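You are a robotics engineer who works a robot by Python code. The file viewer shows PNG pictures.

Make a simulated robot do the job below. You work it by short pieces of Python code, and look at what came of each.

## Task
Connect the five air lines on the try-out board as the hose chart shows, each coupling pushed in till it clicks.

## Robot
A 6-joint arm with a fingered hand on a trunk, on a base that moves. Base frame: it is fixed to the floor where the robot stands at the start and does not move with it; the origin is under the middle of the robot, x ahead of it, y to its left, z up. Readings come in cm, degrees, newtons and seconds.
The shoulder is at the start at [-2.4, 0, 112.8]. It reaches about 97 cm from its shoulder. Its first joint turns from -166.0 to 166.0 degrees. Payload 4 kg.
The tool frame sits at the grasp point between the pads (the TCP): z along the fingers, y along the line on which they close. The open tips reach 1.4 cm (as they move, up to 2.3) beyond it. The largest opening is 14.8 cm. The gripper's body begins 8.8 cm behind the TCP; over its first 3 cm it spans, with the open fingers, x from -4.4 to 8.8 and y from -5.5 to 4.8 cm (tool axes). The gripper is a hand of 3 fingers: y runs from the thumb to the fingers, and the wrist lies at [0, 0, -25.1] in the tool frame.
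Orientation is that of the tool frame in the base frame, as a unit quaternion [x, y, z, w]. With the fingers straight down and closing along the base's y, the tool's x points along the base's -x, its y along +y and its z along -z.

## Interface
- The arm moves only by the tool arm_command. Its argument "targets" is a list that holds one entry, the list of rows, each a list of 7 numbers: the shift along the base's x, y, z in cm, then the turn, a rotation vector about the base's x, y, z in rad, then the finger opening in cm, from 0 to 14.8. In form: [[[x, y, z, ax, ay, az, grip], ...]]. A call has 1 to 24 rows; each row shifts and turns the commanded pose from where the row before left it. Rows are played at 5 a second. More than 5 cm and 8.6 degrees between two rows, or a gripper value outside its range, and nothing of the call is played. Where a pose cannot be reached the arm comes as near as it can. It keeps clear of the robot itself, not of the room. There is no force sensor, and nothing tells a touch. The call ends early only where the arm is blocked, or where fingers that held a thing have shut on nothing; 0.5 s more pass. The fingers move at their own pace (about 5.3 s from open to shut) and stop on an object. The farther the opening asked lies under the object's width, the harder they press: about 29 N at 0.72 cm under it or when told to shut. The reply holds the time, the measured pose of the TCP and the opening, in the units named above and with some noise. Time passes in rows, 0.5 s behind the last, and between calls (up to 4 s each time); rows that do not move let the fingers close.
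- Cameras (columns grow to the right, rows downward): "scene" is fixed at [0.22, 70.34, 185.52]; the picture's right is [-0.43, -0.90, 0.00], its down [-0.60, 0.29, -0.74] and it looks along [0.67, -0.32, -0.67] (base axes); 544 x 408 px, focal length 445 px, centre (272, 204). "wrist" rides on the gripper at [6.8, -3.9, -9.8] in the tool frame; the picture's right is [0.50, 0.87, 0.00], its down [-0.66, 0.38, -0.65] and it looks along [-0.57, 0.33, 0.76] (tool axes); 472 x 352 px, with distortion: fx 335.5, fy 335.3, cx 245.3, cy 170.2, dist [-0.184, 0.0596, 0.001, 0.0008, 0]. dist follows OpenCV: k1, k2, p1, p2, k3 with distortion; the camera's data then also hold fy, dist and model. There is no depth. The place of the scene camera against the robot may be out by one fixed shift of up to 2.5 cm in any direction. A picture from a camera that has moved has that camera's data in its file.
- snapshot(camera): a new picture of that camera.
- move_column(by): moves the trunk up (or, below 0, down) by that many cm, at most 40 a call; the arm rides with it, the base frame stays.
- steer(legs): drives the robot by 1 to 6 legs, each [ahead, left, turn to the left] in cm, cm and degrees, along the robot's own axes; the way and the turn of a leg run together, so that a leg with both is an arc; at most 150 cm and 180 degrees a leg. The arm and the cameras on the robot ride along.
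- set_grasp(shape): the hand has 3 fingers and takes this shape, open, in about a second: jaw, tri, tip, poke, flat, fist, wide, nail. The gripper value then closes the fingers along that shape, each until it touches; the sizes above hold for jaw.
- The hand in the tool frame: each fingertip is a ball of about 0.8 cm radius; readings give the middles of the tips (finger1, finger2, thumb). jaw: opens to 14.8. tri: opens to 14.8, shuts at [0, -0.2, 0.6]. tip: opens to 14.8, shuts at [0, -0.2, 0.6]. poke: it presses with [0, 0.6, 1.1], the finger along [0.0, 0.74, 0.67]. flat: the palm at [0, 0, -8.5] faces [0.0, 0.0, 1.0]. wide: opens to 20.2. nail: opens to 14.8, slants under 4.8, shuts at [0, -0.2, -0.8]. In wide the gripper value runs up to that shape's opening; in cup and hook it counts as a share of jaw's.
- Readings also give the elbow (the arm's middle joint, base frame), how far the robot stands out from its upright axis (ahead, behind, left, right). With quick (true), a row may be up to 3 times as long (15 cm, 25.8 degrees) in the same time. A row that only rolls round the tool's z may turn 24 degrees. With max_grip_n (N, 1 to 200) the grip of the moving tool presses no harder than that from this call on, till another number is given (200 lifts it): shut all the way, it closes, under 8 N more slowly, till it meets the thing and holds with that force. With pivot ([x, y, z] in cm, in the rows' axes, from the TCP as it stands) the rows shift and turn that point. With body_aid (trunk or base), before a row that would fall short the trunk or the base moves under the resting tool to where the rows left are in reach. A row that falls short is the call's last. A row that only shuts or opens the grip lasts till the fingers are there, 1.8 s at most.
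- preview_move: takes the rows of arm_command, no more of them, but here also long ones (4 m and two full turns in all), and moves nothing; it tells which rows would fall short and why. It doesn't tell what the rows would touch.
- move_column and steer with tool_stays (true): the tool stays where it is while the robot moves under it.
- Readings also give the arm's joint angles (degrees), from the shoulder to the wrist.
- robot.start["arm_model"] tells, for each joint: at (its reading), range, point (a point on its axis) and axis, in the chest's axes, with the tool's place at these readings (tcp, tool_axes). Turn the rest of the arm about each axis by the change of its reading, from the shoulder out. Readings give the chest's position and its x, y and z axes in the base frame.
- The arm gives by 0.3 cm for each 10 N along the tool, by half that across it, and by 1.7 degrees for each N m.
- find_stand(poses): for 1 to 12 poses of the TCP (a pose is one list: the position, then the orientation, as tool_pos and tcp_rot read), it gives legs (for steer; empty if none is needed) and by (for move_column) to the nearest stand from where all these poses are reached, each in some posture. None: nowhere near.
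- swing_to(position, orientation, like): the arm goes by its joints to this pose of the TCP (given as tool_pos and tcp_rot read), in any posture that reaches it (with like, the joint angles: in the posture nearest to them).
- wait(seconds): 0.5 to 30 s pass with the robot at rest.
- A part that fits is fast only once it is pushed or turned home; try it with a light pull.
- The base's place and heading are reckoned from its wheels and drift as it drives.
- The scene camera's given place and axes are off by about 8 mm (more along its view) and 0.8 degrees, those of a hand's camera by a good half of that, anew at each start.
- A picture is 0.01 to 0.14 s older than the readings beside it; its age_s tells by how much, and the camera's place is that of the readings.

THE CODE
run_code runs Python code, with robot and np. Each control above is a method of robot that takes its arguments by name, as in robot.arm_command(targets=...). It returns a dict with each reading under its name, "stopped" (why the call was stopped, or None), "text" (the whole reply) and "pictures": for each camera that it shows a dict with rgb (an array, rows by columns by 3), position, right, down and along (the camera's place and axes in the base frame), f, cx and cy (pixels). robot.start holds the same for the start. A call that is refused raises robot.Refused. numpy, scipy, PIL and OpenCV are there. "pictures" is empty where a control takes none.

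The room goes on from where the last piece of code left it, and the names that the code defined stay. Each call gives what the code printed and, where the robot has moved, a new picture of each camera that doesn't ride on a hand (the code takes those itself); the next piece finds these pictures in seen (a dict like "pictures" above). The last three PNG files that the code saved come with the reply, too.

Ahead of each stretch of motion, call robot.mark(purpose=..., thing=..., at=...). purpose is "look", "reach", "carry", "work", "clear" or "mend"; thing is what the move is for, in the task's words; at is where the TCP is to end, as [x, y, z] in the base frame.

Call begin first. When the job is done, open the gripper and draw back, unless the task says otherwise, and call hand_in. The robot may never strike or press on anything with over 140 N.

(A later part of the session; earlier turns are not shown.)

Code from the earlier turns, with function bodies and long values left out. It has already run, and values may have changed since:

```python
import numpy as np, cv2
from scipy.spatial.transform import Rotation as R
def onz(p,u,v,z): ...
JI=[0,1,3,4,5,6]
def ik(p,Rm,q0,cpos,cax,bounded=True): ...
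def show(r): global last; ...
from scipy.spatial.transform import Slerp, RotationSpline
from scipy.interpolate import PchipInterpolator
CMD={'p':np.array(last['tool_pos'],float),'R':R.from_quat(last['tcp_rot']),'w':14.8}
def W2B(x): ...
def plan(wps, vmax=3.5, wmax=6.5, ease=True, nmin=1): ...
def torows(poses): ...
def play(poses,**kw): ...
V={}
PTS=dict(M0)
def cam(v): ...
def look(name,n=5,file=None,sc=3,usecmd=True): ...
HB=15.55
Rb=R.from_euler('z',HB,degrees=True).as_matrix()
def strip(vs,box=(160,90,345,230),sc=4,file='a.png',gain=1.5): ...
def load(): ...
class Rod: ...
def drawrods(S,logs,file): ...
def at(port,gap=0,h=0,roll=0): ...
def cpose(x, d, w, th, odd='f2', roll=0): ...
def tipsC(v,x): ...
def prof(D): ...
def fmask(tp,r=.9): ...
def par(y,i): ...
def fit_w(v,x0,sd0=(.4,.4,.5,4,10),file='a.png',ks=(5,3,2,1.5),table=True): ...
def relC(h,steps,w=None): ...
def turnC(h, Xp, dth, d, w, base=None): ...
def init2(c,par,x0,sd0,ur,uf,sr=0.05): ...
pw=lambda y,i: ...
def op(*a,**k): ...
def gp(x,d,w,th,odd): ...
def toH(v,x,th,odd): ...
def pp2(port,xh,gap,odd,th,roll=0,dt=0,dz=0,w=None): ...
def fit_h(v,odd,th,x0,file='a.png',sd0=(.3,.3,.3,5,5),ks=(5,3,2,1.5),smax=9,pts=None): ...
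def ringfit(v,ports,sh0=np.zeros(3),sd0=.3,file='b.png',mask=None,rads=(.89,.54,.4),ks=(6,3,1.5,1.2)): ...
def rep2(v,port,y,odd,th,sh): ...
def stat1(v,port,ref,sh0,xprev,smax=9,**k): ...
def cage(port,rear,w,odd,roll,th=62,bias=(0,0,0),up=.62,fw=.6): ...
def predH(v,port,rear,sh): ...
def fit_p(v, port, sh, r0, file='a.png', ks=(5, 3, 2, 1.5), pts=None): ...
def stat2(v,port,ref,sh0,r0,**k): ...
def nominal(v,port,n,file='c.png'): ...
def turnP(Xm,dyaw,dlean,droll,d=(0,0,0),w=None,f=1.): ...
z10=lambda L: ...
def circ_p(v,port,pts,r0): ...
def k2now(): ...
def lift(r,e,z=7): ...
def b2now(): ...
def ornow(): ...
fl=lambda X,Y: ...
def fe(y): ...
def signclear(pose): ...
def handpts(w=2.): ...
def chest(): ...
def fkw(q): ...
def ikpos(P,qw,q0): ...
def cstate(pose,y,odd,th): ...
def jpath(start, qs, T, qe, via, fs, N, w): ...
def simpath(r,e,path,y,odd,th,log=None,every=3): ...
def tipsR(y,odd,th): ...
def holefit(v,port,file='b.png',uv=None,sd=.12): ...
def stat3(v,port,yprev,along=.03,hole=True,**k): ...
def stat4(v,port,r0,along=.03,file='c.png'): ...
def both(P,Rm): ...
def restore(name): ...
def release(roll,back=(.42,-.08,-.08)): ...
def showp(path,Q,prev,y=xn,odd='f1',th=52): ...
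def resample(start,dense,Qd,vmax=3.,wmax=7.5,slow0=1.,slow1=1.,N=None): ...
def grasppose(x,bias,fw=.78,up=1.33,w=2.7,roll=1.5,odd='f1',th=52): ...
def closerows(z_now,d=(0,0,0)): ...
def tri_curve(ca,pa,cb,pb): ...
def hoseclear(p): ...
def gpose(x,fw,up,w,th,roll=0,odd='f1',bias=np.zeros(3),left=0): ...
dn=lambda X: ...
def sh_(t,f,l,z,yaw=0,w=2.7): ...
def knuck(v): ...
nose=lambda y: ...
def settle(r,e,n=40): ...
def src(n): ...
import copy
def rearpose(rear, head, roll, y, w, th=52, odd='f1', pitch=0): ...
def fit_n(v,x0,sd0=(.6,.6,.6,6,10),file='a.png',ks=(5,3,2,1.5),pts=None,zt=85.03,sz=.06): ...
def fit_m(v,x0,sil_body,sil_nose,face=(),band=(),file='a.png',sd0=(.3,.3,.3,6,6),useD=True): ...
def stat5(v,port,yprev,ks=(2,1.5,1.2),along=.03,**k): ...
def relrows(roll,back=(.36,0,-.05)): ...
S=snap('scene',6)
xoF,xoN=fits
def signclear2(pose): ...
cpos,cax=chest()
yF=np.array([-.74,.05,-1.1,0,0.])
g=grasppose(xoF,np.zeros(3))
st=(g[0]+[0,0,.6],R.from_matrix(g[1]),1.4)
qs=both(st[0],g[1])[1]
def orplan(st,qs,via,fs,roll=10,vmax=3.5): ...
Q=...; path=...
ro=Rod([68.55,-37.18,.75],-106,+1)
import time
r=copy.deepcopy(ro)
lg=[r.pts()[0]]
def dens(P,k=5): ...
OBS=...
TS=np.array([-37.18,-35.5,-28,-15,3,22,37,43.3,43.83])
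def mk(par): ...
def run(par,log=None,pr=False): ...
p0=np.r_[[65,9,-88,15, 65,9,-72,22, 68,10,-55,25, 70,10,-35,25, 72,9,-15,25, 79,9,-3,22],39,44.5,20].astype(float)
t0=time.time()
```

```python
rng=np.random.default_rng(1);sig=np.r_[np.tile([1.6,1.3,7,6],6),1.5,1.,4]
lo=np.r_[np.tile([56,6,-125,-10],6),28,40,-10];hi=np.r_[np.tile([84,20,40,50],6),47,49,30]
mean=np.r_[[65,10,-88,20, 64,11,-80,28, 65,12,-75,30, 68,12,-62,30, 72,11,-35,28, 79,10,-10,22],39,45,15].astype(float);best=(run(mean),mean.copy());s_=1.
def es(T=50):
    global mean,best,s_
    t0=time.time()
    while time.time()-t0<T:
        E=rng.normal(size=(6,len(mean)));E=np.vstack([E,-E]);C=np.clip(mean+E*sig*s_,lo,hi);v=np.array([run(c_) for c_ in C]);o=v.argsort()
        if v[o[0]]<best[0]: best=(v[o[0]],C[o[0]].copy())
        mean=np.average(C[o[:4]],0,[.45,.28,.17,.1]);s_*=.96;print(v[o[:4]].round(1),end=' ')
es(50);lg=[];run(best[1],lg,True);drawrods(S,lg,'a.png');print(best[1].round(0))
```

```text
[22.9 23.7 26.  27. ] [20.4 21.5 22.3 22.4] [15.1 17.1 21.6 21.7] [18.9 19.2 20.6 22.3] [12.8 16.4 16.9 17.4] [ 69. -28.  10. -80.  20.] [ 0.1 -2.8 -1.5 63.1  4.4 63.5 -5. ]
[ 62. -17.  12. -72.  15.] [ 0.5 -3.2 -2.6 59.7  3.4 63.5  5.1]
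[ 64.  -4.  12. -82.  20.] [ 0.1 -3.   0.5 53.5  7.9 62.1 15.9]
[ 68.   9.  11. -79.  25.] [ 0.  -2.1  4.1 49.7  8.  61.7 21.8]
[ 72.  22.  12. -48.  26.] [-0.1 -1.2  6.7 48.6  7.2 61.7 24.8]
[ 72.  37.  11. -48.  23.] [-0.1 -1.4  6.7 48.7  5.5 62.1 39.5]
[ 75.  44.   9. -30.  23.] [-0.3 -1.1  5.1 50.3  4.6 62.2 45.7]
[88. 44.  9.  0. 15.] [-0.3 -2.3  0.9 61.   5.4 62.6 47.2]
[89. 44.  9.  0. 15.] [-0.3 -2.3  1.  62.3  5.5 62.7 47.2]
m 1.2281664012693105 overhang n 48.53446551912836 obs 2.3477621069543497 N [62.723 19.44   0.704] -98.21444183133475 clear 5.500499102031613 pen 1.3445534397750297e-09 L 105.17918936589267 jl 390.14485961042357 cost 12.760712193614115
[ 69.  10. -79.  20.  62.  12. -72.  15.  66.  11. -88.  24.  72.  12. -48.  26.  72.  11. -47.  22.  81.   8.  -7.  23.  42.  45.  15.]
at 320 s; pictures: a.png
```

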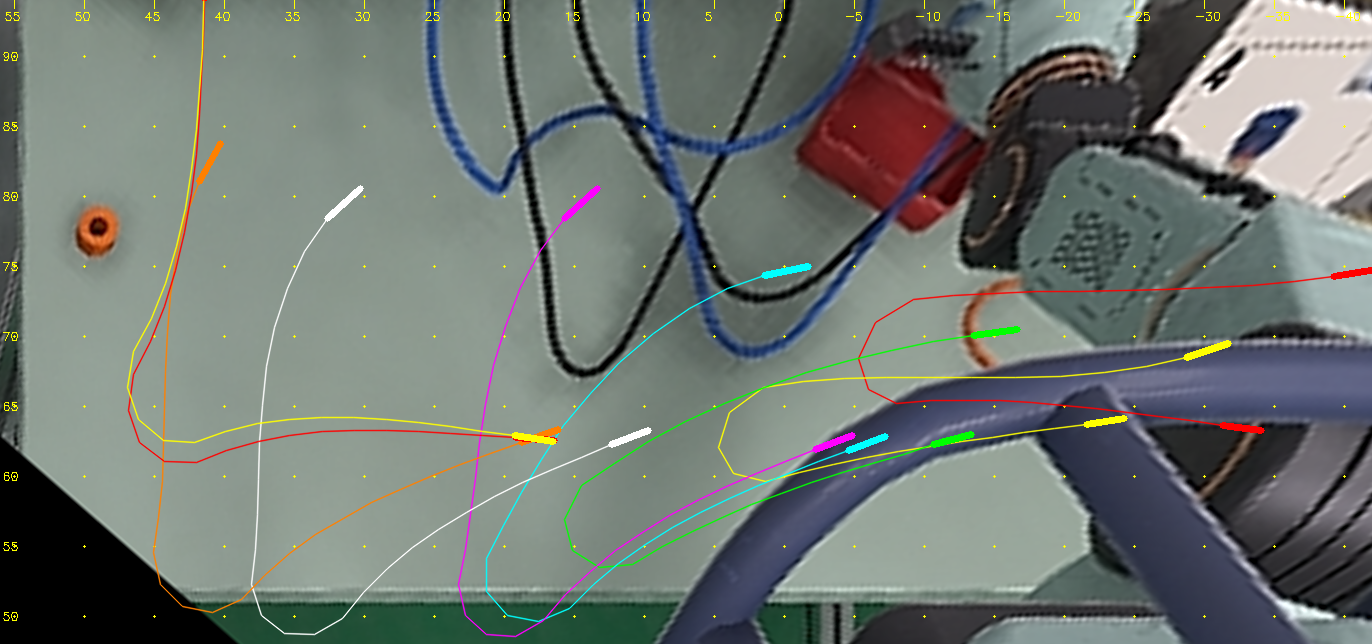

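```python
def mkW(W):
    W=np.array(W,float);d=np.maximum(np.linalg.norm(np.diff(W[:,:3],axis=0),axis=1),np.abs(np.diff(W[:,3:],axis=0)).max(1)/3);T=np.r_[0,np.cumsum(d)];return PchipInterpolator(T,W),T[-1]
def densepath(W,y,q0,w=1.4,N=120):
    f,L=mkW(W);out=[];Q=[];q=q0.copy()
    for c in f(np.linspace(0,L,N+1)[1:]):
        p=rearpose(c[:3]+[0,0,85.03],c[3],c[4],y,w,pitch=c[5]);q,e=ik(p[0],p[1],q,cpos,cax);assert e<.1,(c,q,e);out.append((p[0],R.from_matrix(p[1]),w));Q.append(q)
    return out,np.array(Q)
def trial(W,st,qs,r0=ro,e=0,y=yF,vmax=3.5,every=3):
    dense,Qd=densepath(W,y,qs);path,Q=resample(st,dense,Qd,vmax,7.,1.2,.6)
    r=copy.deepcopy(r0);P0,Q0=r.end(e);h0=r.head(e);lg=[];prev=(P0,R.from_euler('z',h0,degrees=True));mx=np.zeros(3);ob=99
    for i,p in enumerate(path):
        c,an=cstate(p,y,'f1',52);c=c-[0,0,85.03];Rh=R.from_euler('ZYX',an*[1,-1,1],degrees=True);sl=Slerp([0,1],R.concatenate([prev[1],Rh]))
        for f in (.33,.67,1):
            r.cl[e]=(prev[0]+(c-prev[0])*f,sl(f)*R.from_euler('z',-h0,degrees=True)*Q0);r.step();M=sl(f).inv().apply(r.F[e][1]);mx=np.where(abs(M)>abs(mx),M,mx);X=r.pts()[0];ob=min(ob,np.linalg.norm(dens(X,2)[:,None]-OBS[None],axis=2).min())
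        prev=(c,Rh)
        if i%every==every-1 or i==len(path)-1:
            lg.append(X);print(i,c.round(0),an.round(0),'q',Q[i].round(0),'M',mx.round(1),'obs',round(ob,1),'nmin',X[:,0].min().round(0),'far',r.end(1-e)[0].round(0)[:2],round(r.head(1-e)),'sign',round(signclear(p),1));mx=np.zeros(3);ob=99
    return path,Q,r,lg
Wo=[(68.55,-37.18,1.35,-110,1.5,0),(67.3,-36,5,-103,5,3),(64.5,-29,9.5,-88,12,8),(64,-15,11,-73,18,11),(66.5,3,11.5,-55,20,13),(68.5,22,11.5,-36,20,13),(69.5,38,11.5,-26,20,12),(73,46,11,-18,18,9),(81,45.3,10,-5,15,3),(86.3,43.83,9.18,0,12,0)]
path,Q,r,lg=trial(Wo,st,qs);r.carry(0,[at('OUT',-1,0,12)],lg);drawrods(S,lg,'a.png')
```

```text
2 [ 66. -34.   7.] [-97.   5.   8.] q [ 30.  26.  94. 107. -46.   5.] M [-0.2 -1.9 -2.1] obs 1.7 nmin 62.0 far [ 62. -35.] -106 sign 7.0
5 [ 64. -25.  10.] [-82.   9.  15.] q [ 25.   9. 120.  79. -39.  32.] M [-0.2 -2.6 -3. ] obs 2.7 nmin 63.0 far [ 64. -28.] -95 sign 11.6
8 [ 64. -14.  11.] [-72.  11.  18.] q [ 14.   0. 133.  68. -43.  45.] M [-0.2 -2.7 -3. ] obs 0.1 nmin 60.0 far [ 64. -18.] -83 sign 13.7
11 [65. -4. 11.] [-62.  13.  20.] q [ -0.  -4. 139.  67. -49.  48.] M [-0.3 -2.6 -2.4] obs 3.0 nmin 54.0 far [62. -9.] -72 sign 18.4
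14 [67.  6. 12.] [-52.  13.  20.] q [-15.  -4. 140.  70. -54.  47.] M [-0.3 -2.4 -1.1] obs 7.7 nmin 48.0 far [61. -4.] -63 sign 25.5
17 [68. 17. 12.] [-41.  13.  20.] q [-28.  -1. 138.  71. -57.  45.] M [-0.2 -1.9  3.2] obs 8.6 nmin 45.0 far [61. -3.] -61 sign 34.6
20 [69. 27. 11.] [-33.  13.  20.] q [-40.   4. 132.  75. -60.  42.] M [-0.1 -1.4  6. ] obs 7.8 nmin 46.0 far [61. -1.] -65 sign 44.1
23 [69. 37. 11.] [-27.  12.  20.] q [-49.  11. 122.  79. -61.  37.] M [-0.1 -0.9  6. ] obs 5.6 nmin 47.0 far [61.  8.] -67 sign 54.0
26 [73. 46. 11.] [-17.   9.  18.] q [-50.  18. 108.  82. -52.  25.] M [-0.2 -1.2  5.7] obs 4.9 nmin 49.0 far [61. 17.] -72 sign 61.0
29 [83. 45. 10.] [-3.  2. 14.] q [-36.  22.  95.  88. -27.   1.] M [-0.2 -2.1  4.3] obs 4.9 nmin 57.0 far [62. 18.] -86 sign 57.3
32 [86. 44.  9.] [-0. -0. 12.] q [-32.  25.  89. 100. -22. -17.] M [-0.2 -2.3  1.8] obs 5.2 nmin 60.0 far [62. 18.] -93 sign 54.9
[89.132 43.83   9.182  0.    12.   ] F [-0.24 -0.3  -0.57] M roll,pitch,yaw [-0.4 -2.2  1.1] max [0.4 2.4 1.1] | far [63. 18.  1.] -100
at 320 s; pictures: a.png
```

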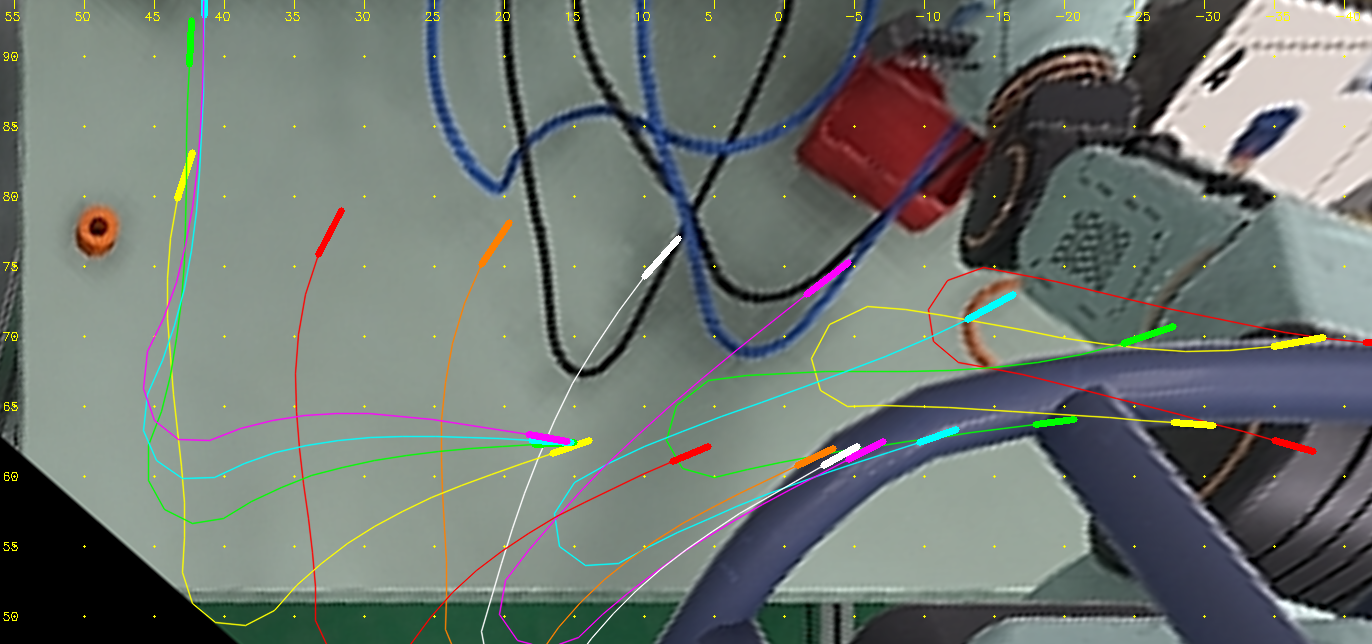

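```python
for Wo in ([(68.55,-37.18,1.35,-110,1.5,0),(67,-36.6,5,-98,2,2),(64,-32,9,-74,3,5),(63,-19,10.5,-62,6,6),(66.5,0,11,-55,12,7),(69.5,20,11,-38,17,8),(70.5,38,11,-24,20,8),(73.5,46.3,10.7,-17,19,7),(81,45.5,10,-5,17,2),(86.3,43.83,9.18,0,15,0)],
           [(68.55,-37.18,1.35,-110,1.5,0),(67.8,-36.8,4.5,-98,1,2),(66.5,-33,8,-70,0,4),(65.5,-20,9.5,-58,4,5),(67.5,0,10.5,-52,11,6),(69.5,20,11,-36,17,7),(70.5,38,11,-22,20,7),(73.5,46.5,10.7,-16,19,6),(81,45.5,10,-5,17,2),(86.3,43.83,9.18,0,15,0)]):
    path,Q,r,lg=trial(Wo,st,qs);r.carry(0,[at('OUT',-1,0,15)],lg);print()
drawrods(S,lg,'a.png')
```

```text
2 [ 66. -36.   6.] [-93.   3.   2.] q [ 33.  28.  90. 111. -42.  -7.] M [-0.1 -1.8 -2.4] obs 1.9 nmin 61.0 far [ 62. -35.] -105 sign 6.4
5 [ 64. -31.   9.] [-72.   5.   3.] q [ 35.  13. 113.  80. -25.  11.] M [ 0.1 -2.4 -4.5] obs 2.5 nmin 62.0 far [ 62. -33.] -98 sign 11.6
8 [ 63. -21.  10.] [-63.   6.   6.] q [ 28.   1. 128.  65. -26.  27.] M [ 0.1 -2.6 -4.4] obs 4.3 nmin 58.0 far [ 62. -24.] -81 sign 13.5
11 [ 64. -11.  11.] [-59.   6.   9.] q [ 13.  -5. 135.  71. -33.  28.] M [ 0.1 -2.7 -3.2] obs 4.9 nmin 51.0 far [ 60. -16.] -70 sign 14.7
14 [66. -1. 11.] [-55.   7.  12.] q [ -4.  -5. 135.  79. -43.  29.] M [ 0.1 -2.6  1.6] obs 8.7 nmin 46.0 far [ 59. -13.] -65 sign 19.7
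17 [68. 10. 11.] [-48.   8.  15.] q [-18.  -3. 134.  81. -49.  32.] M [ 0.1 -2.3  4.8] obs 7.8 nmin 45.0 far [ 59. -12.] -65 sign 27.7
20 [69. 20. 11.] [-38.   8.  17.] q [-30.   0. 132.  79. -52.  35.] M [ 0.1 -1.9  6.2] obs 7.5 nmin 46.0 far [59. -7.] -69 sign 37.0
23 [70. 30. 11.] [-30.   8.  19.] q [-41.   5. 126.  80. -54.  35.] M [-0.1 -1.4  6.2] obs 7.5 nmin 47.0 far [60.  2.] -69 sign 46.9
26 [71. 40. 11.] [-23.   8.  20.] q [-48.  12. 117.  81. -54.  32.] M [-0.2 -1.1  5.9] obs 6.2 nmin 47.0 far [61. 11.] -70 sign 56.3
29 [77. 46. 10.] [-11.   5.  18.] q [-44.  18. 104.  81. -40.  19.] M [-0.3 -1.5  5.4] obs 5.1 nmin 52.0 far [62. 18.] -76 sign 59.9
32 [85. 45.  9.] [-1.  1. 16.] q [-33.  23.  93.  91. -22.  -4.] M [-0.3 -2.1  3.3] obs 5.1 nmin 58.0 far [62. 18.] -90 sign 55.5
34 [86. 44.  9.] [ 0. -0. 15.] q [-31.  24.  90.  96. -19. -12.] M [-0.3 -2.2  1.6] obs 5.3 nmin 60.0 far [62. 18.] -93 sign 54.2
[89.132 43.83   9.182  0.    15.   ] F [-0.24 -0.33 -0.55] M roll,pitch,yaw [-0.5 -2.1  1.2] max [0.5 2.4 1.2] | far [63. 19.  1.] -101

2 [ 68. -36.   5.] [-92.   3.   1.] q [ 32.  30.  87. 113. -44. -10.] M [-0.1 -1.6 -2.1] obs 1.8 nmin 61.0 far [ 62. -35.] -106 sign 4.9
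5 [ 67. -34.   8.] [-72.   4.   0.] q [ 35.  19. 104.  90. -25.  -1.] M [-0.1 -2.1 -3.9] obs 2.2 nmin 62.0 far [ 62. -34.] -99 sign 8.4
8 [ 66. -24.   9.] [-60.   5.   3.] q [ 31.   7. 121.  63. -22.  23.] M [-0.1 -2.4 -3.8] obs 6.5 nmin 57.0 far [ 62. -27.] -79 sign 10.6
11 [ 66. -14.  10.] [-56.   5.   6.] q [ 19.  -1. 131.  65. -28.  28.] M [ 0.1 -2.4 -2.5] obs 7.4 nmin 49.0 far [ 60. -21.] -66 sign 11.7
14 [67. -3. 10.] [-53.   6.  10.] q [  2.  -4. 134.  75. -37.  27.] M [ 0.1 -2.4  2.5] obs 8.3 nmin 45.0 far [ 60. -18.] -62 sign 16.9
17 [68.  7. 11.] [-48.   6.  13.] q [-13.  -4. 134.  79. -45.  30.] M [ 0.1 -2.3  6.2] obs 7.6 nmin 45.0 far [ 59. -17.] -64 sign 25.1
20 [69. 17. 11.] [-39.   7.  16.] q [-26.  -2. 133.  78. -49.  33.] M [ 0.1 -2.   6.4] obs 7.2 nmin 46.0 far [ 60. -10.] -68 sign 34.4
23 [70. 27. 11.] [-30.   7.  19.] q [-37.   3. 129.  79. -51.  34.] M [-0.1 -1.5  6.2] obs 8.0 nmin 46.0 far [60. -1.] -69 sign 44.0
26 [70. 37. 11.] [-23.   7.  20.] q [-45.   9. 121.  79. -51.  33.] M [-0.2 -1.2  5.9] obs 6.0 nmin 47.0 far [61.  8.] -69 sign 53.5
29 [74. 46. 11.] [-16.   6.  19.] q [-49.  18. 107.  83. -48.  23.] M [-0.2 -1.2  5.5] obs 4.9 nmin 50.0 far [62. 17.] -72 sign 61.2
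32 [83. 45. 10.] [-3.  1. 16.] q [-35.  22.  96.  87. -25.   3.] M [-0.3 -2.   4.3] obs 4.9 nmin 57.0 far [62. 18.] -87 sign 56.8
35 [86. 44.  9.] [ 0. -0. 15.] q [-31.  24.  90.  96. -19. -12.] M [-0.3 -2.2  1.9] obs 5.1 nmin 60.0 far [62. 18.] -93 sign 54.2
[89.132 43.83   9.182  0.    15.   ] F [-0.24 -0.33 -0.55] M roll,pitch,yaw [-0.5 -2.1  1.2] max [0.5 2.4 1.2] | far [63. 19.  1.] -100
at 320 s; pictures: a.png
```

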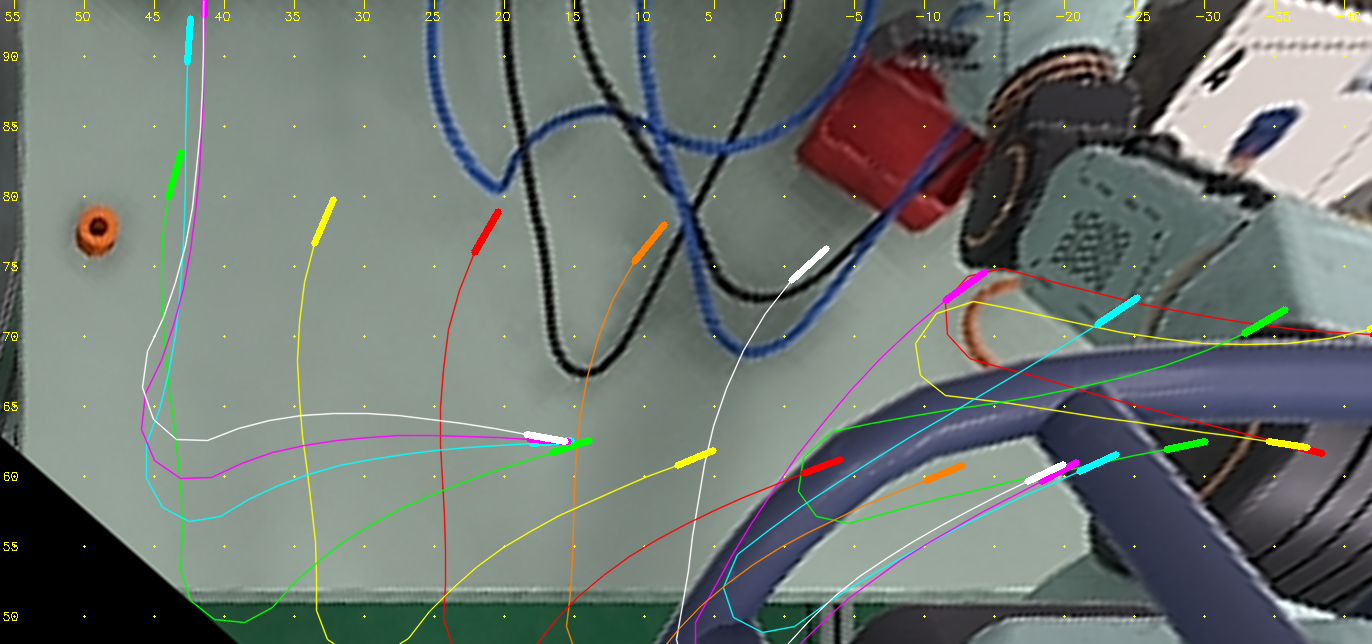

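```python
for Wo in ([(68.55,-37.18,1.35,-110,1.5,0),(68,-36.6,4.5,-100,1,1),(67.2,-32,8,-77,1,3),(67.2,-19,9.5,-61,4,3),(69.5,0,10,-43,10,3),(70.8,20,10,-22,16,3),(71,38,10,-13,20,3),(74,47,10,-12,20,3),(81,46,9.7,-5,19,1),(86.3,43.83,9.18,0,18,0)],
           [(68.55,-37.18,1.35,-110,1.5,0),(68,-36.6,4.5,-100,1,1),(67.2,-32,7.5,-77,1,3),(67.2,-19,8.5,-61,4,3),(69.5,0,8.5,-41,10,2),(71,20,8,-18,15,1),(71.3,38,8,-10,18,1),(74.3,47.3,8.3,-10,19,1),(81,46.2,9,-4,19,1),(86.3,43.83,9.18,0,18,0)]):
    path,Q,r,lg=trial(Wo,st,qs);r.carry(0,[at('OUT',-1,0,18)],lg);print(min(np.linalg.norm(((p[0]+p[1].apply(handpts(1.8)))@Rb-[0,0,85.03])[:,None]-OBS[None,:92],axis=2).min() for p in path))
drawrods(S,lg,'a.png')
print([W2B(onz(cam('w165'),*uv,85.03)).round(1) for uv in ((405,1),(370,90),(333,175),(275,305))])
```

```text
2 [ 68. -36.   6.] [-92.   2.   1.] q [ 32.  29.  87. 115. -44. -11.] M [-0.1 -1.8 -2.2] obs 1.8 nmin 61.0 far [ 62. -35.] -107 sign 5.1
5 [ 67. -29.   9.] [-72.   3.   1.] q [ 31.  16. 107.  94. -28.  -1.] M [-0.  -2.4 -3.1] obs 2.6 nmin 63.0 far [ 63. -31.] -92 sign 8.4
8 [ 67. -19.  10.] [-61.   3.   4.] q [ 23.   5. 121.  79. -25.  13.] M [ 0.1 -2.6 -2.9] obs 5.0 nmin 55.0 far [ 62. -23.] -75 sign 9.4
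11 [68. -8. 10.] [-51.   3.   7.] q [ 13.  -1. 129.  71. -27.  22.] M [ 0.1 -2.6 -1.4] obs 7.3 nmin 48.0 far [ 61. -19.] -64 sign 12.4
14 [70.  2. 10.] [-41.   3.  11.] q [  0.  -4. 133.  68. -29.  27.] M [ 0.1 -2.5  3.2] obs 6.0 nmin 46.0 far [ 61. -17.] -63 sign 20.0
17 [70. 12. 10.] [-29.   3.  14.] q [-11.  -5. 135.  63. -30.  33.] M [-0.  -2.3  5.7] obs 5.4 nmin 47.0 far [ 61. -15.] -67 sign 29.4
20 [71. 23. 10.] [-20.   3.  17.] q [-24.  -3. 133.  63. -32.  35.] M [-0.1 -1.7  5.7] obs 5.6 nmin 47.0 far [61. -7.] -68 sign 39.2
23 [71. 33. 10.] [-14.   3.  20.] q [-35.   3. 127.  68. -36.  34.] M [-0.2 -1.4  5.5] obs 5.7 nmin 48.0 far [62.  2.] -68 sign 48.4
26 [72. 43. 10.] [-13.   3.  20.] q [-45.  12. 115.  79. -41.  27.] M [-0.2 -1.2  5.3] obs 4.5 nmin 48.0 far [62. 12.] -68 sign 58.1
29 [80. 46. 10.] [-6.  1. 19.] q [-39.  20. 100.  84. -29.  12.] M [-0.3 -1.7  5. ] obs 3.7 nmin 54.0 far [63. 18.] -75 sign 58.7
32 [86. 44.  9.] [-1.  0. 18.] q [-31.  24.  92.  90. -18.  -2.] M [-0.3 -2.1  3.2] obs 3.7 nmin 59.0 far [63. 18.] -89 sign 54.2
33 [86. 44.  9.] [ 0. -0. 18.] q [-30.  24.  91.  92. -17.  -5.] M [-0.3 -2.1  1.5] obs 4.0 nmin 60.0 far [64. 18.] -90 sign 53.5
[89.132 43.83   9.182  0.    18.   ] F [-0.23 -0.36 -0.53] M roll,pitch,yaw [-0.5 -1.9  1.3] max [0.5 2.3 1.3] | far [64. 18.  1.] -98
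5.3848077330577215
2 [ 68. -36.   6.] [-92.   2.   1.] q [ 32.  29.  87. 115. -44. -11.] M [-0.1 -1.7 -2.2] obs 1.8 nmin 61.0 far [ 62. -35.] -107 sign 5.1
5 [ 67. -29.   8.] [-72.   3.   1.] q [ 31.  16. 108.  92. -28.   0.] M [-0.  -2.2 -3. ] obs 2.7 nmin 62.0 far [ 63. -31.] -90 sign 8.0
8 [ 67. -19.   9.] [-61.   3.   4.] q [ 23.   6. 122.  75. -26.  17.] M [ 0.  -2.3 -2.6] obs 5.9 nmin 53.0 far [ 62. -24.] -72 sign 8.9
11 [68. -8.  9.] [-50.   3.   7.] q [ 13.  -0. 130.  66. -26.  27.] M [ 0.  -2.3  1. ] obs 8.1 nmin 47.0 far [ 61. -19.] -62 sign 11.9
14 [70.  2.  8.] [-39.   2.  11.] q [  2.  -3. 134.  61. -27.  33.] M [-0.  -2.2  3.6] obs 4.6 nmin 45.0 far [ 60. -18.] -62 sign 19.7
17 [71. 12.  8.] [-25.   1.  13.] q [ -9.  -4. 136.  53. -26.  39.] M [-0.1 -1.9  5.7] obs 3.6 nmin 46.0 far [ 60. -17.] -67 sign 29.1
20 [71. 23.  8.] [-16.   1.  16.] q [-21.  -1. 133.  56. -28.  38.] M [-0.2 -1.4  5.7] obs 4.1 nmin 47.0 far [61. -9.] -69 sign 38.4
23 [71. 33.  8.] [-11.   1.  17.] q [-33.   4. 127.  65. -32.  34.] M [-0.3 -1.1  5.5] obs 5.4 nmin 48.0 far [62.  1.] -68 sign 47.8
26 [72. 43.  8.] [-10.   1.  19.] q [-44.  13. 115.  78. -38.  26.] M [-0.3 -1.   5.3] obs 4.4 nmin 48.0 far [62. 11.] -68 sign 57.7
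29 [80. 46.  9.] [-5.  1. 19.] q [-38.  21. 100.  82. -28.  13.] M [-0.3 -1.5  5.1] obs 3.5 nmin 54.0 far [63. 17.] -79 sign 58.6
32 [86. 44.  9.] [-0.  0. 18.] q [-31.  24.  92.  89. -18.  -2.] M [-0.3 -2.   2.9] obs 3.5 nmin 59.0 far [64. 18.] -89 sign 54.2
33 [86. 44.  9.] [ 0. -0. 18.] q [-30.  24.  91.  92. -17.  -5.] M [-0.3 -2.1  1.6] obs 3.6 nmin 60.0 far [64. 18.] -90 sign 53.5
[89.132 43.83   9.182  0.    18.   ] F [-0.23 -0.37 -0.53] M roll,pitch,yaw [-0.5 -1.9  1.4] max [0.6 2.3 1.4] | far [64. 18.  1.] -97
3.741031365799818
[array([ 52.4, -37.8,  85. ]), array([ 52.1, -26.2,  85. ]), array([ 52.1, -18.1,  85. ]), array([51.7, -8.5, 85. ])]
at 320 s; pictures: a.png
```

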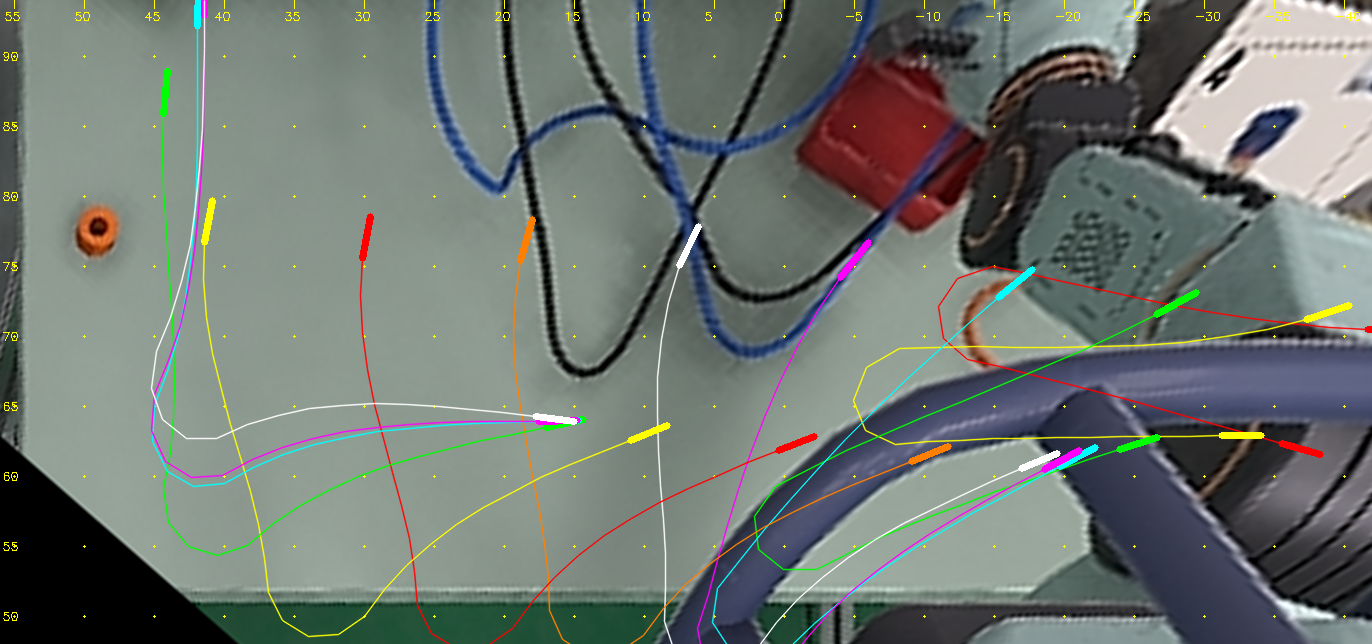

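```python
first=relrows(-33,(.36,0,-.04))
xF=xoF+[0,0,0,2.,0]
t_=cpose(xF,[.3,-.25,2.3],3.1,52,'f1',1.5);T=(t_[0],R.from_matrix(t_[1]),3.1)
cpos,cax=chest();qs_,_=ik(first[-1][0],first[-1][1].as_matrix(),np.array(last['joint angles'])[JI],cpos,cax);qq=both(T[0],t_[1]);print(W2B(T[0]),qs_,qq);qe=qq[1]
cur=first[-1]
dense,Qd=jpath(cur,qs_,T,qe,[(83,-7.5,99),(73,-12,100),(67.5,-25,97.5),(67.3,-35,93)],[(.15,.05),(.4,.3),(.68,.7),(.88,.95)],120,3.1)
path,Q=resample(cur,dense,Qd,3.8,7.8,1.8,.9)
showp(path,Q,cur);path=first+path;print(len(path))
print(robot.preview_move(targets=[torows(path[:24])])['text'][:100])
```

```text
[ 68.18  -37.416  88.95 ] [ 18.361  20.049 104.922  -8.073 -23.386  33.76 ] (array([ 31.,  41.,  68., -54.,  61., 169.]), array([ 31.,  41.,  68., 126., -61., -11.]))
[86.2 -8.5 96.2] [  5.   9. -33.] [ 18.  17. 108.  -7. -24.  33.] sign 5.3 zmin 93.2 step 2.2 0.8
[83.3 -8.  97.9] [  2.  10. -32.] [ 18.  12. 114.  -3. -25.  32.] sign 7.0 zmin 94.8 step 3.4 2.9
[79.6 -8.4 98.5] [ -3.  12. -29.] [ 18.   7. 120.   5. -27.  29.] sign 7.7 zmin 95.5 step 3.7 5.6
[76.3 -9.6 98.8] [-10.  13. -26.] [ 18.   4. 125.  15. -30.  26.] sign 8.1 zmin 96.0 step 3.6 7.6
[ 73.7 -11.1  98.9] [-18.  15. -24.] [ 18.   3. 128.  25. -33.  23.] sign 9.0 zmin 96.2 step 3.0 7.7
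[ 71.9 -12.7  98.9] [-26.  16. -22.] [ 17.   2. 129.  36. -36.  19.] sign 9.4 zmin 96.3 step 2.6 7.7
[ 70.4 -14.7  98.7] [-34.  17. -19.] [ 17.   3. 128.  45. -38.  16.] sign 9.0 zmin 96.2 step 2.5 7.7
[ 69.3 -16.8  98.3] [-42.  17. -18.] [ 17.   5. 127.  55. -41.  13.] sign 9.0 zmin 96.0 step 2.5 7.7
[ 68.4 -18.9  97.9] [-50.  17. -16.] [ 18.   7. 124.  63. -43.  10.] sign 9.1 zmin 95.7 step 2.5 7.7
[ 67.7 -21.   97.4] [-58.  16. -14.] [ 18.  10. 120.  72. -46.   7.] sign 9.4 zmin 95.3 step 2.4 7.7
[ 67.3 -23.1  96.8] [-66.  16. -12.] [ 19.  13. 115.  80. -48.   4.] sign 8.6 zmin 95.0 step 2.3 7.7
[ 67.2 -25.2  96.2] [-74.  15. -10.] [ 20.  16. 109.  88. -50.   2.] sign 7.7 zmin 94.7 step 2.2 7.7
[ 67.2 -27.3  95.6] [-81.  13.  -7.] [ 22.  20. 103.  96. -52.  -1.] sign 6.9 zmin 94.3 step 2.3 7.7
[ 67.3 -29.4  94.8] [-89.  11.  -5.] [ 24.  24.  96. 103. -55.  -3.] sign 6.1 zmin 93.6 step 2.3 7.7
[ 67.3 -31.6  93.8] [-96.   8.  -2.] [ 26.  28.  89. 111. -57.  -6.] sign 5.4 zmin 92.7 step 2.4 7.7
[ 67.4 -33.9  92.4] [-103.    5.    0.] [ 28.  32.  81. 118. -59.  -8.] sign 4.5 zmin 91.4 step 2.7 7.7
[ 67.7 -35.6  90.5] [-107.    2.    1.] [ 30.  37.  74. 123. -60. -10.] sign 3.3 zmin 89.4 step 2.7 5.4
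[ 68.1 -36.4  89. ] [-109.    1.    2.] [ 30.  40.  70. 125. -61. -11.] sign 2.2 zmin 87.9 step 1.7 2.2
[ 68.4 -36.8  88. ] [-110.    0.    2.] [ 31.  41.  69. 126. -61. -11.] sign 1.4 zmin 86.9 step 1.1 1.0
23
every row is in reach
fingertips at the last pose, as now bent (base frame): [[75.6, -18.7, 89.6], [
at 320 s; pictures: scene
```

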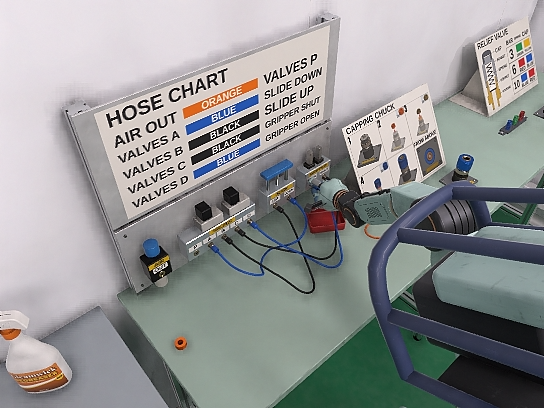

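```python
robot.mark(purpose='clear',thing='coupling in GRIPPER OPEN',at=path[3][0].round(1).tolist())
play(path[:4]);look('w178',usecmd=False,file='c.png')
robot.mark(purpose='reach',thing='orange air line coupling',at=path[-1][0].round(1).tolist())
play(path[4:]);print(load())
look('w179',file='b.png',usecmd=False);xF1=fit_w('w179',xoF,sd0=(.5,.5,.3,4,3),ks=(7,4,2.5,1.5));print(xF1[3]-HB)
```

```text
stopped None | t 321.6 pos [87.2, 15.35, 95.77] rot [0.702, 0.453, 0.459, 0.302] w 3.0 
 tips [[1.96, 1.06, 0.62], [-1.99, 1.14, 0.56], [-0.01, -2.4, 0.59]] q [18.5, 19.8, 0.0, 105.1, -8.8, -23.2, 34.4]
 err(board) [-0.24 -0.02  0.01] [0.18 0.11 0.03]
stopped None | t 325.7 pos [75.58, -17.85, 88.84] rot [0.758, -0.481, 0.216, 0.384] w 3.04 
 tips [[1.99, 1.2, 0.61], [-1.99, 1.14, 0.56], [-0.01, -2.4, 0.59]] q [30.7, 41.1, 0.0, 68.7, 126.1, -61.2, -11.1]
 err(board) [-0.15 -0.04 -0.11] [0.15 0.06 0.15]
0
coupling [ 68.666 -37.118  85.791] heading,pitch [-96.1  -0.5] sd [0.038 0.025 0.06  0.357 0.551] rms 0.52 n 60
-111.64070232959595
at 326 s; pictures: scene, c.png, b.png, a.png
```

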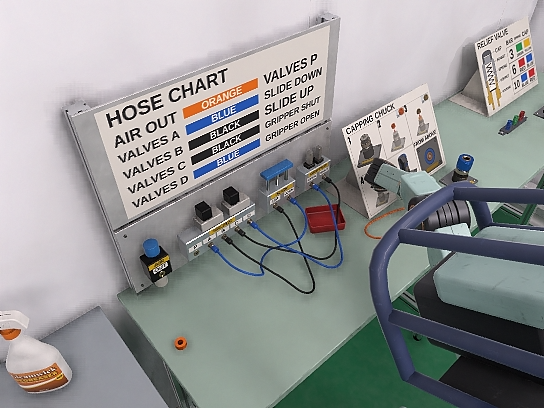

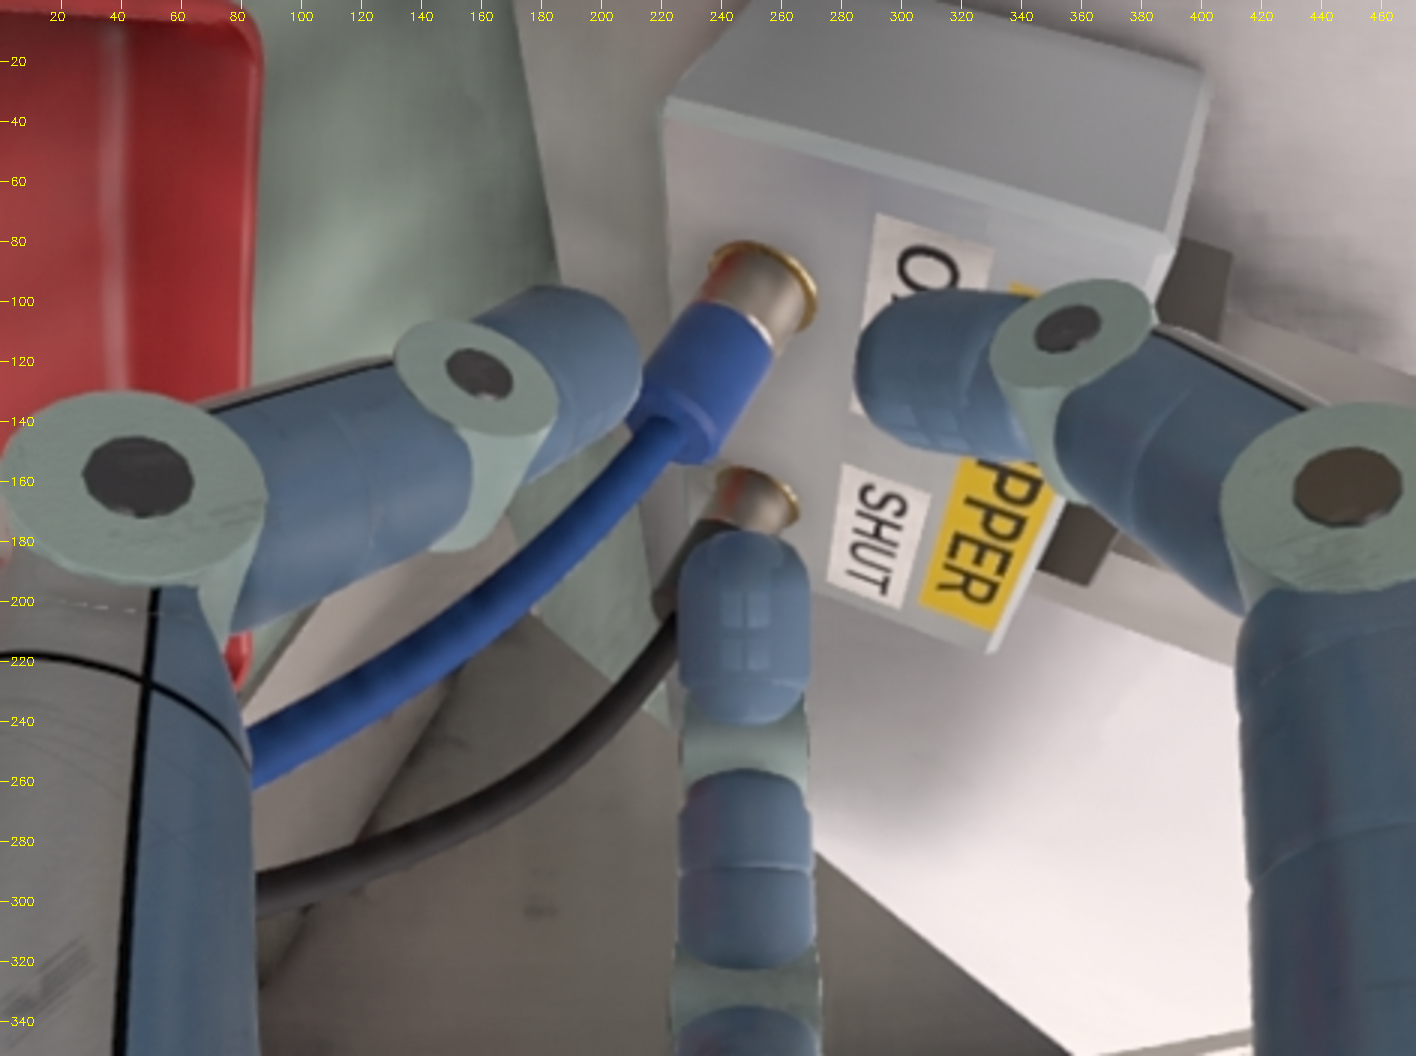

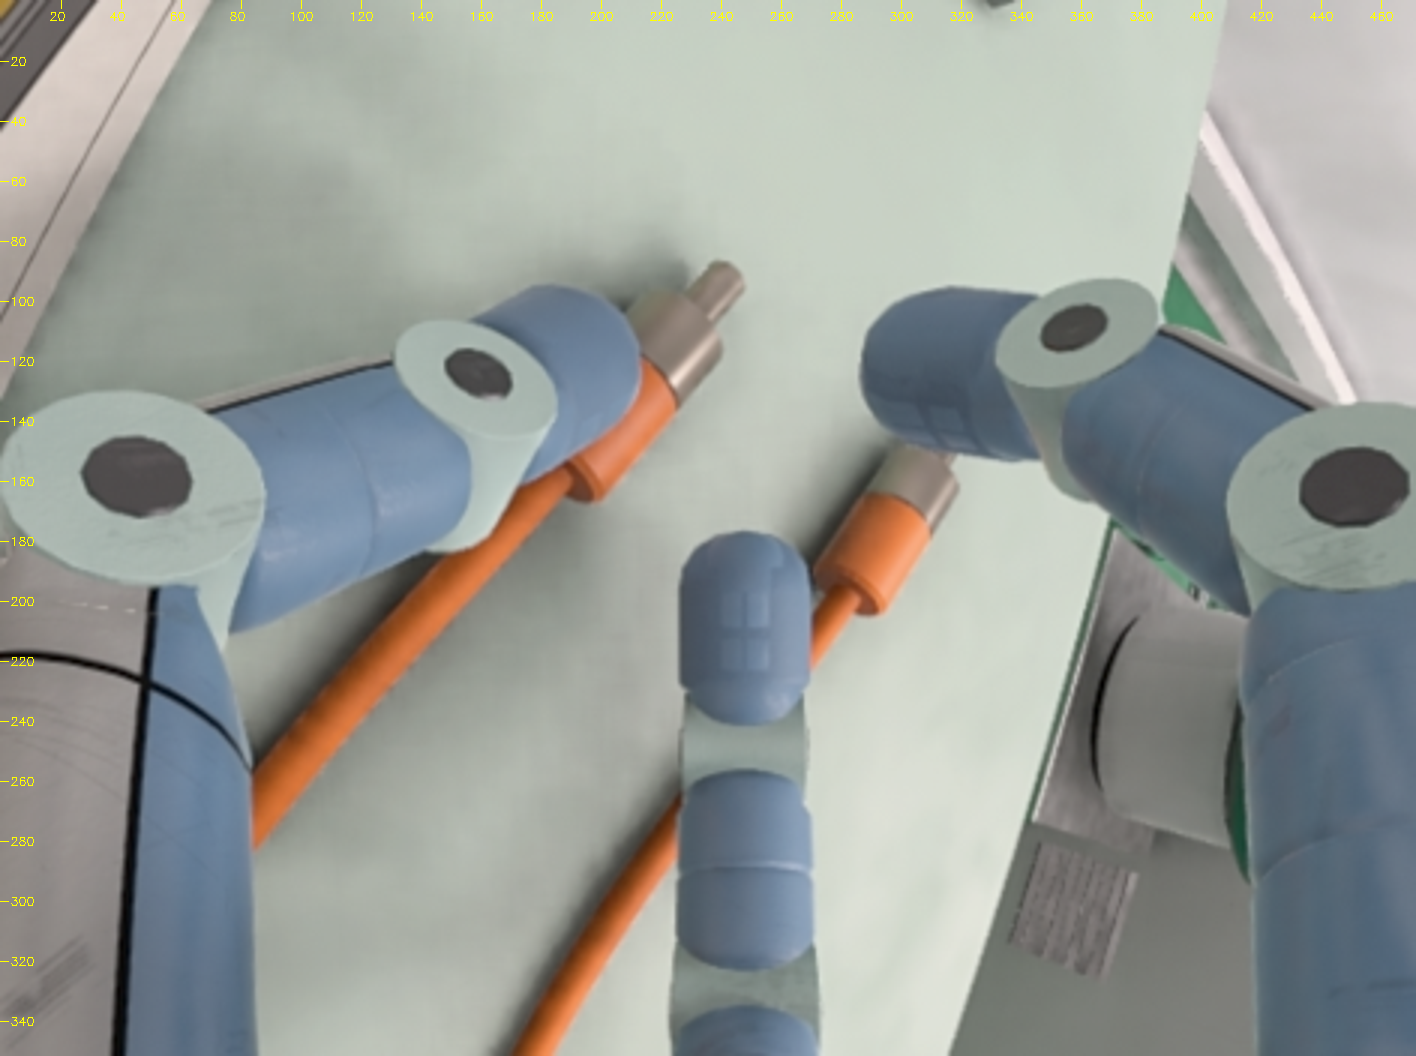

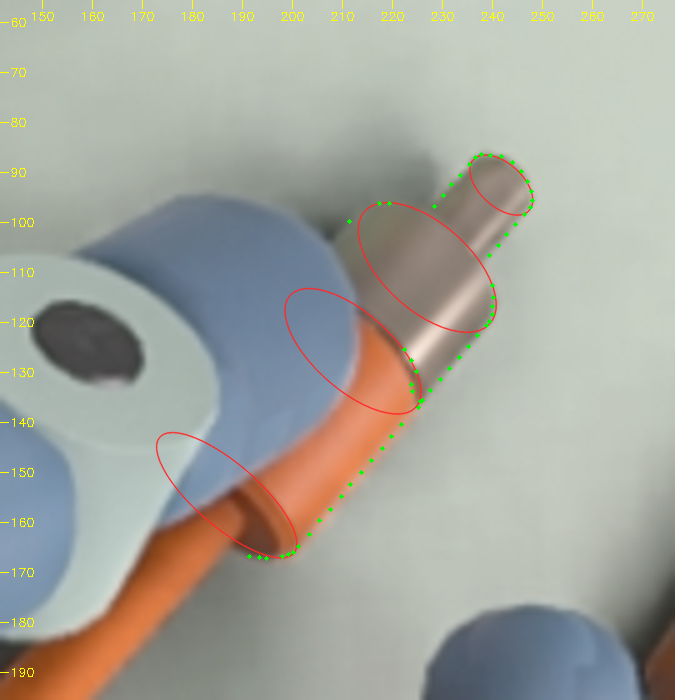

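```python
c=cam('w179');ft=[W2B(onz(c,*uv,85.25)).round(2) for uv in ((70,1),(40,57),(3,128))];print(ft,W2B(V['w179']['P']-CMD['p']))
g=grasppose(xF1+[0,0,0,1.2,0],Rb@[.17,.02,.0]);cl=signclear((g[0]-Rb@[.12,0,0],R.from_matrix(g[1]),2.75));print(cl)
assert min(f[0] for f in ft)-75.05+cl>0
robot.mark(purpose='reach',thing='orange air line coupling',at=g[0].round(1).tolist())
play(plan([(g[0]+[0,0,.9],g[1],2.7),g],vmax=.9));print(load())
look('w180',file='b.png',usecmd=False);xF2=fit_w('w180',xF1,sd0=(.3,.3,.3,3,3),ks=(4,2.5,1.5));print(toH('w180',xF2,52,'f1'));tipsC('w180',xF2)
strip(['w166','w180','w167'],(180,90,320,220),3,'c.png')
```

```text
[array([ 74.97, -40.18,  85.25]), array([ 74.93, -37.95,  85.25]), array([ 74.95, -35.38,  85.25])] [-0.134 -0.036 -0.11 ]
0.38333043646662707
stopped None | t 326.8 pos [76.05, -18.22, 87.18] rot [0.756, -0.486, 0.215, 0.381] w 2.7 
 tips [[1.92, 1.09, 0.59], [-1.87, 1.14, 0.58], [0.04, -2.18, 0.63]] q [30.7, 43.5, 0.0, 66.9, 126.4, -60.8, -10.4]
 err(board) [-0.18 -0.11  0.08] [ 0.03 -0.23  0.25]
0
coupling [ 68.746 -37.162  85.922] heading,pitch [-96.8  -0.9] sd [0.024 0.016 0.035 0.253 0.364] rms 0.75 n 97
[-0.848 -0.022 -1.223 -2.152 -0.747]
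tips in coupling [[2.77, -0.04, 2.66], [0.83, -1.99, -0.07], [0.66, 1.82, 0.04]] z [3.51 0.81 0.92]
at 327 s; pictures: scene, b.png, a.png, c.png
```

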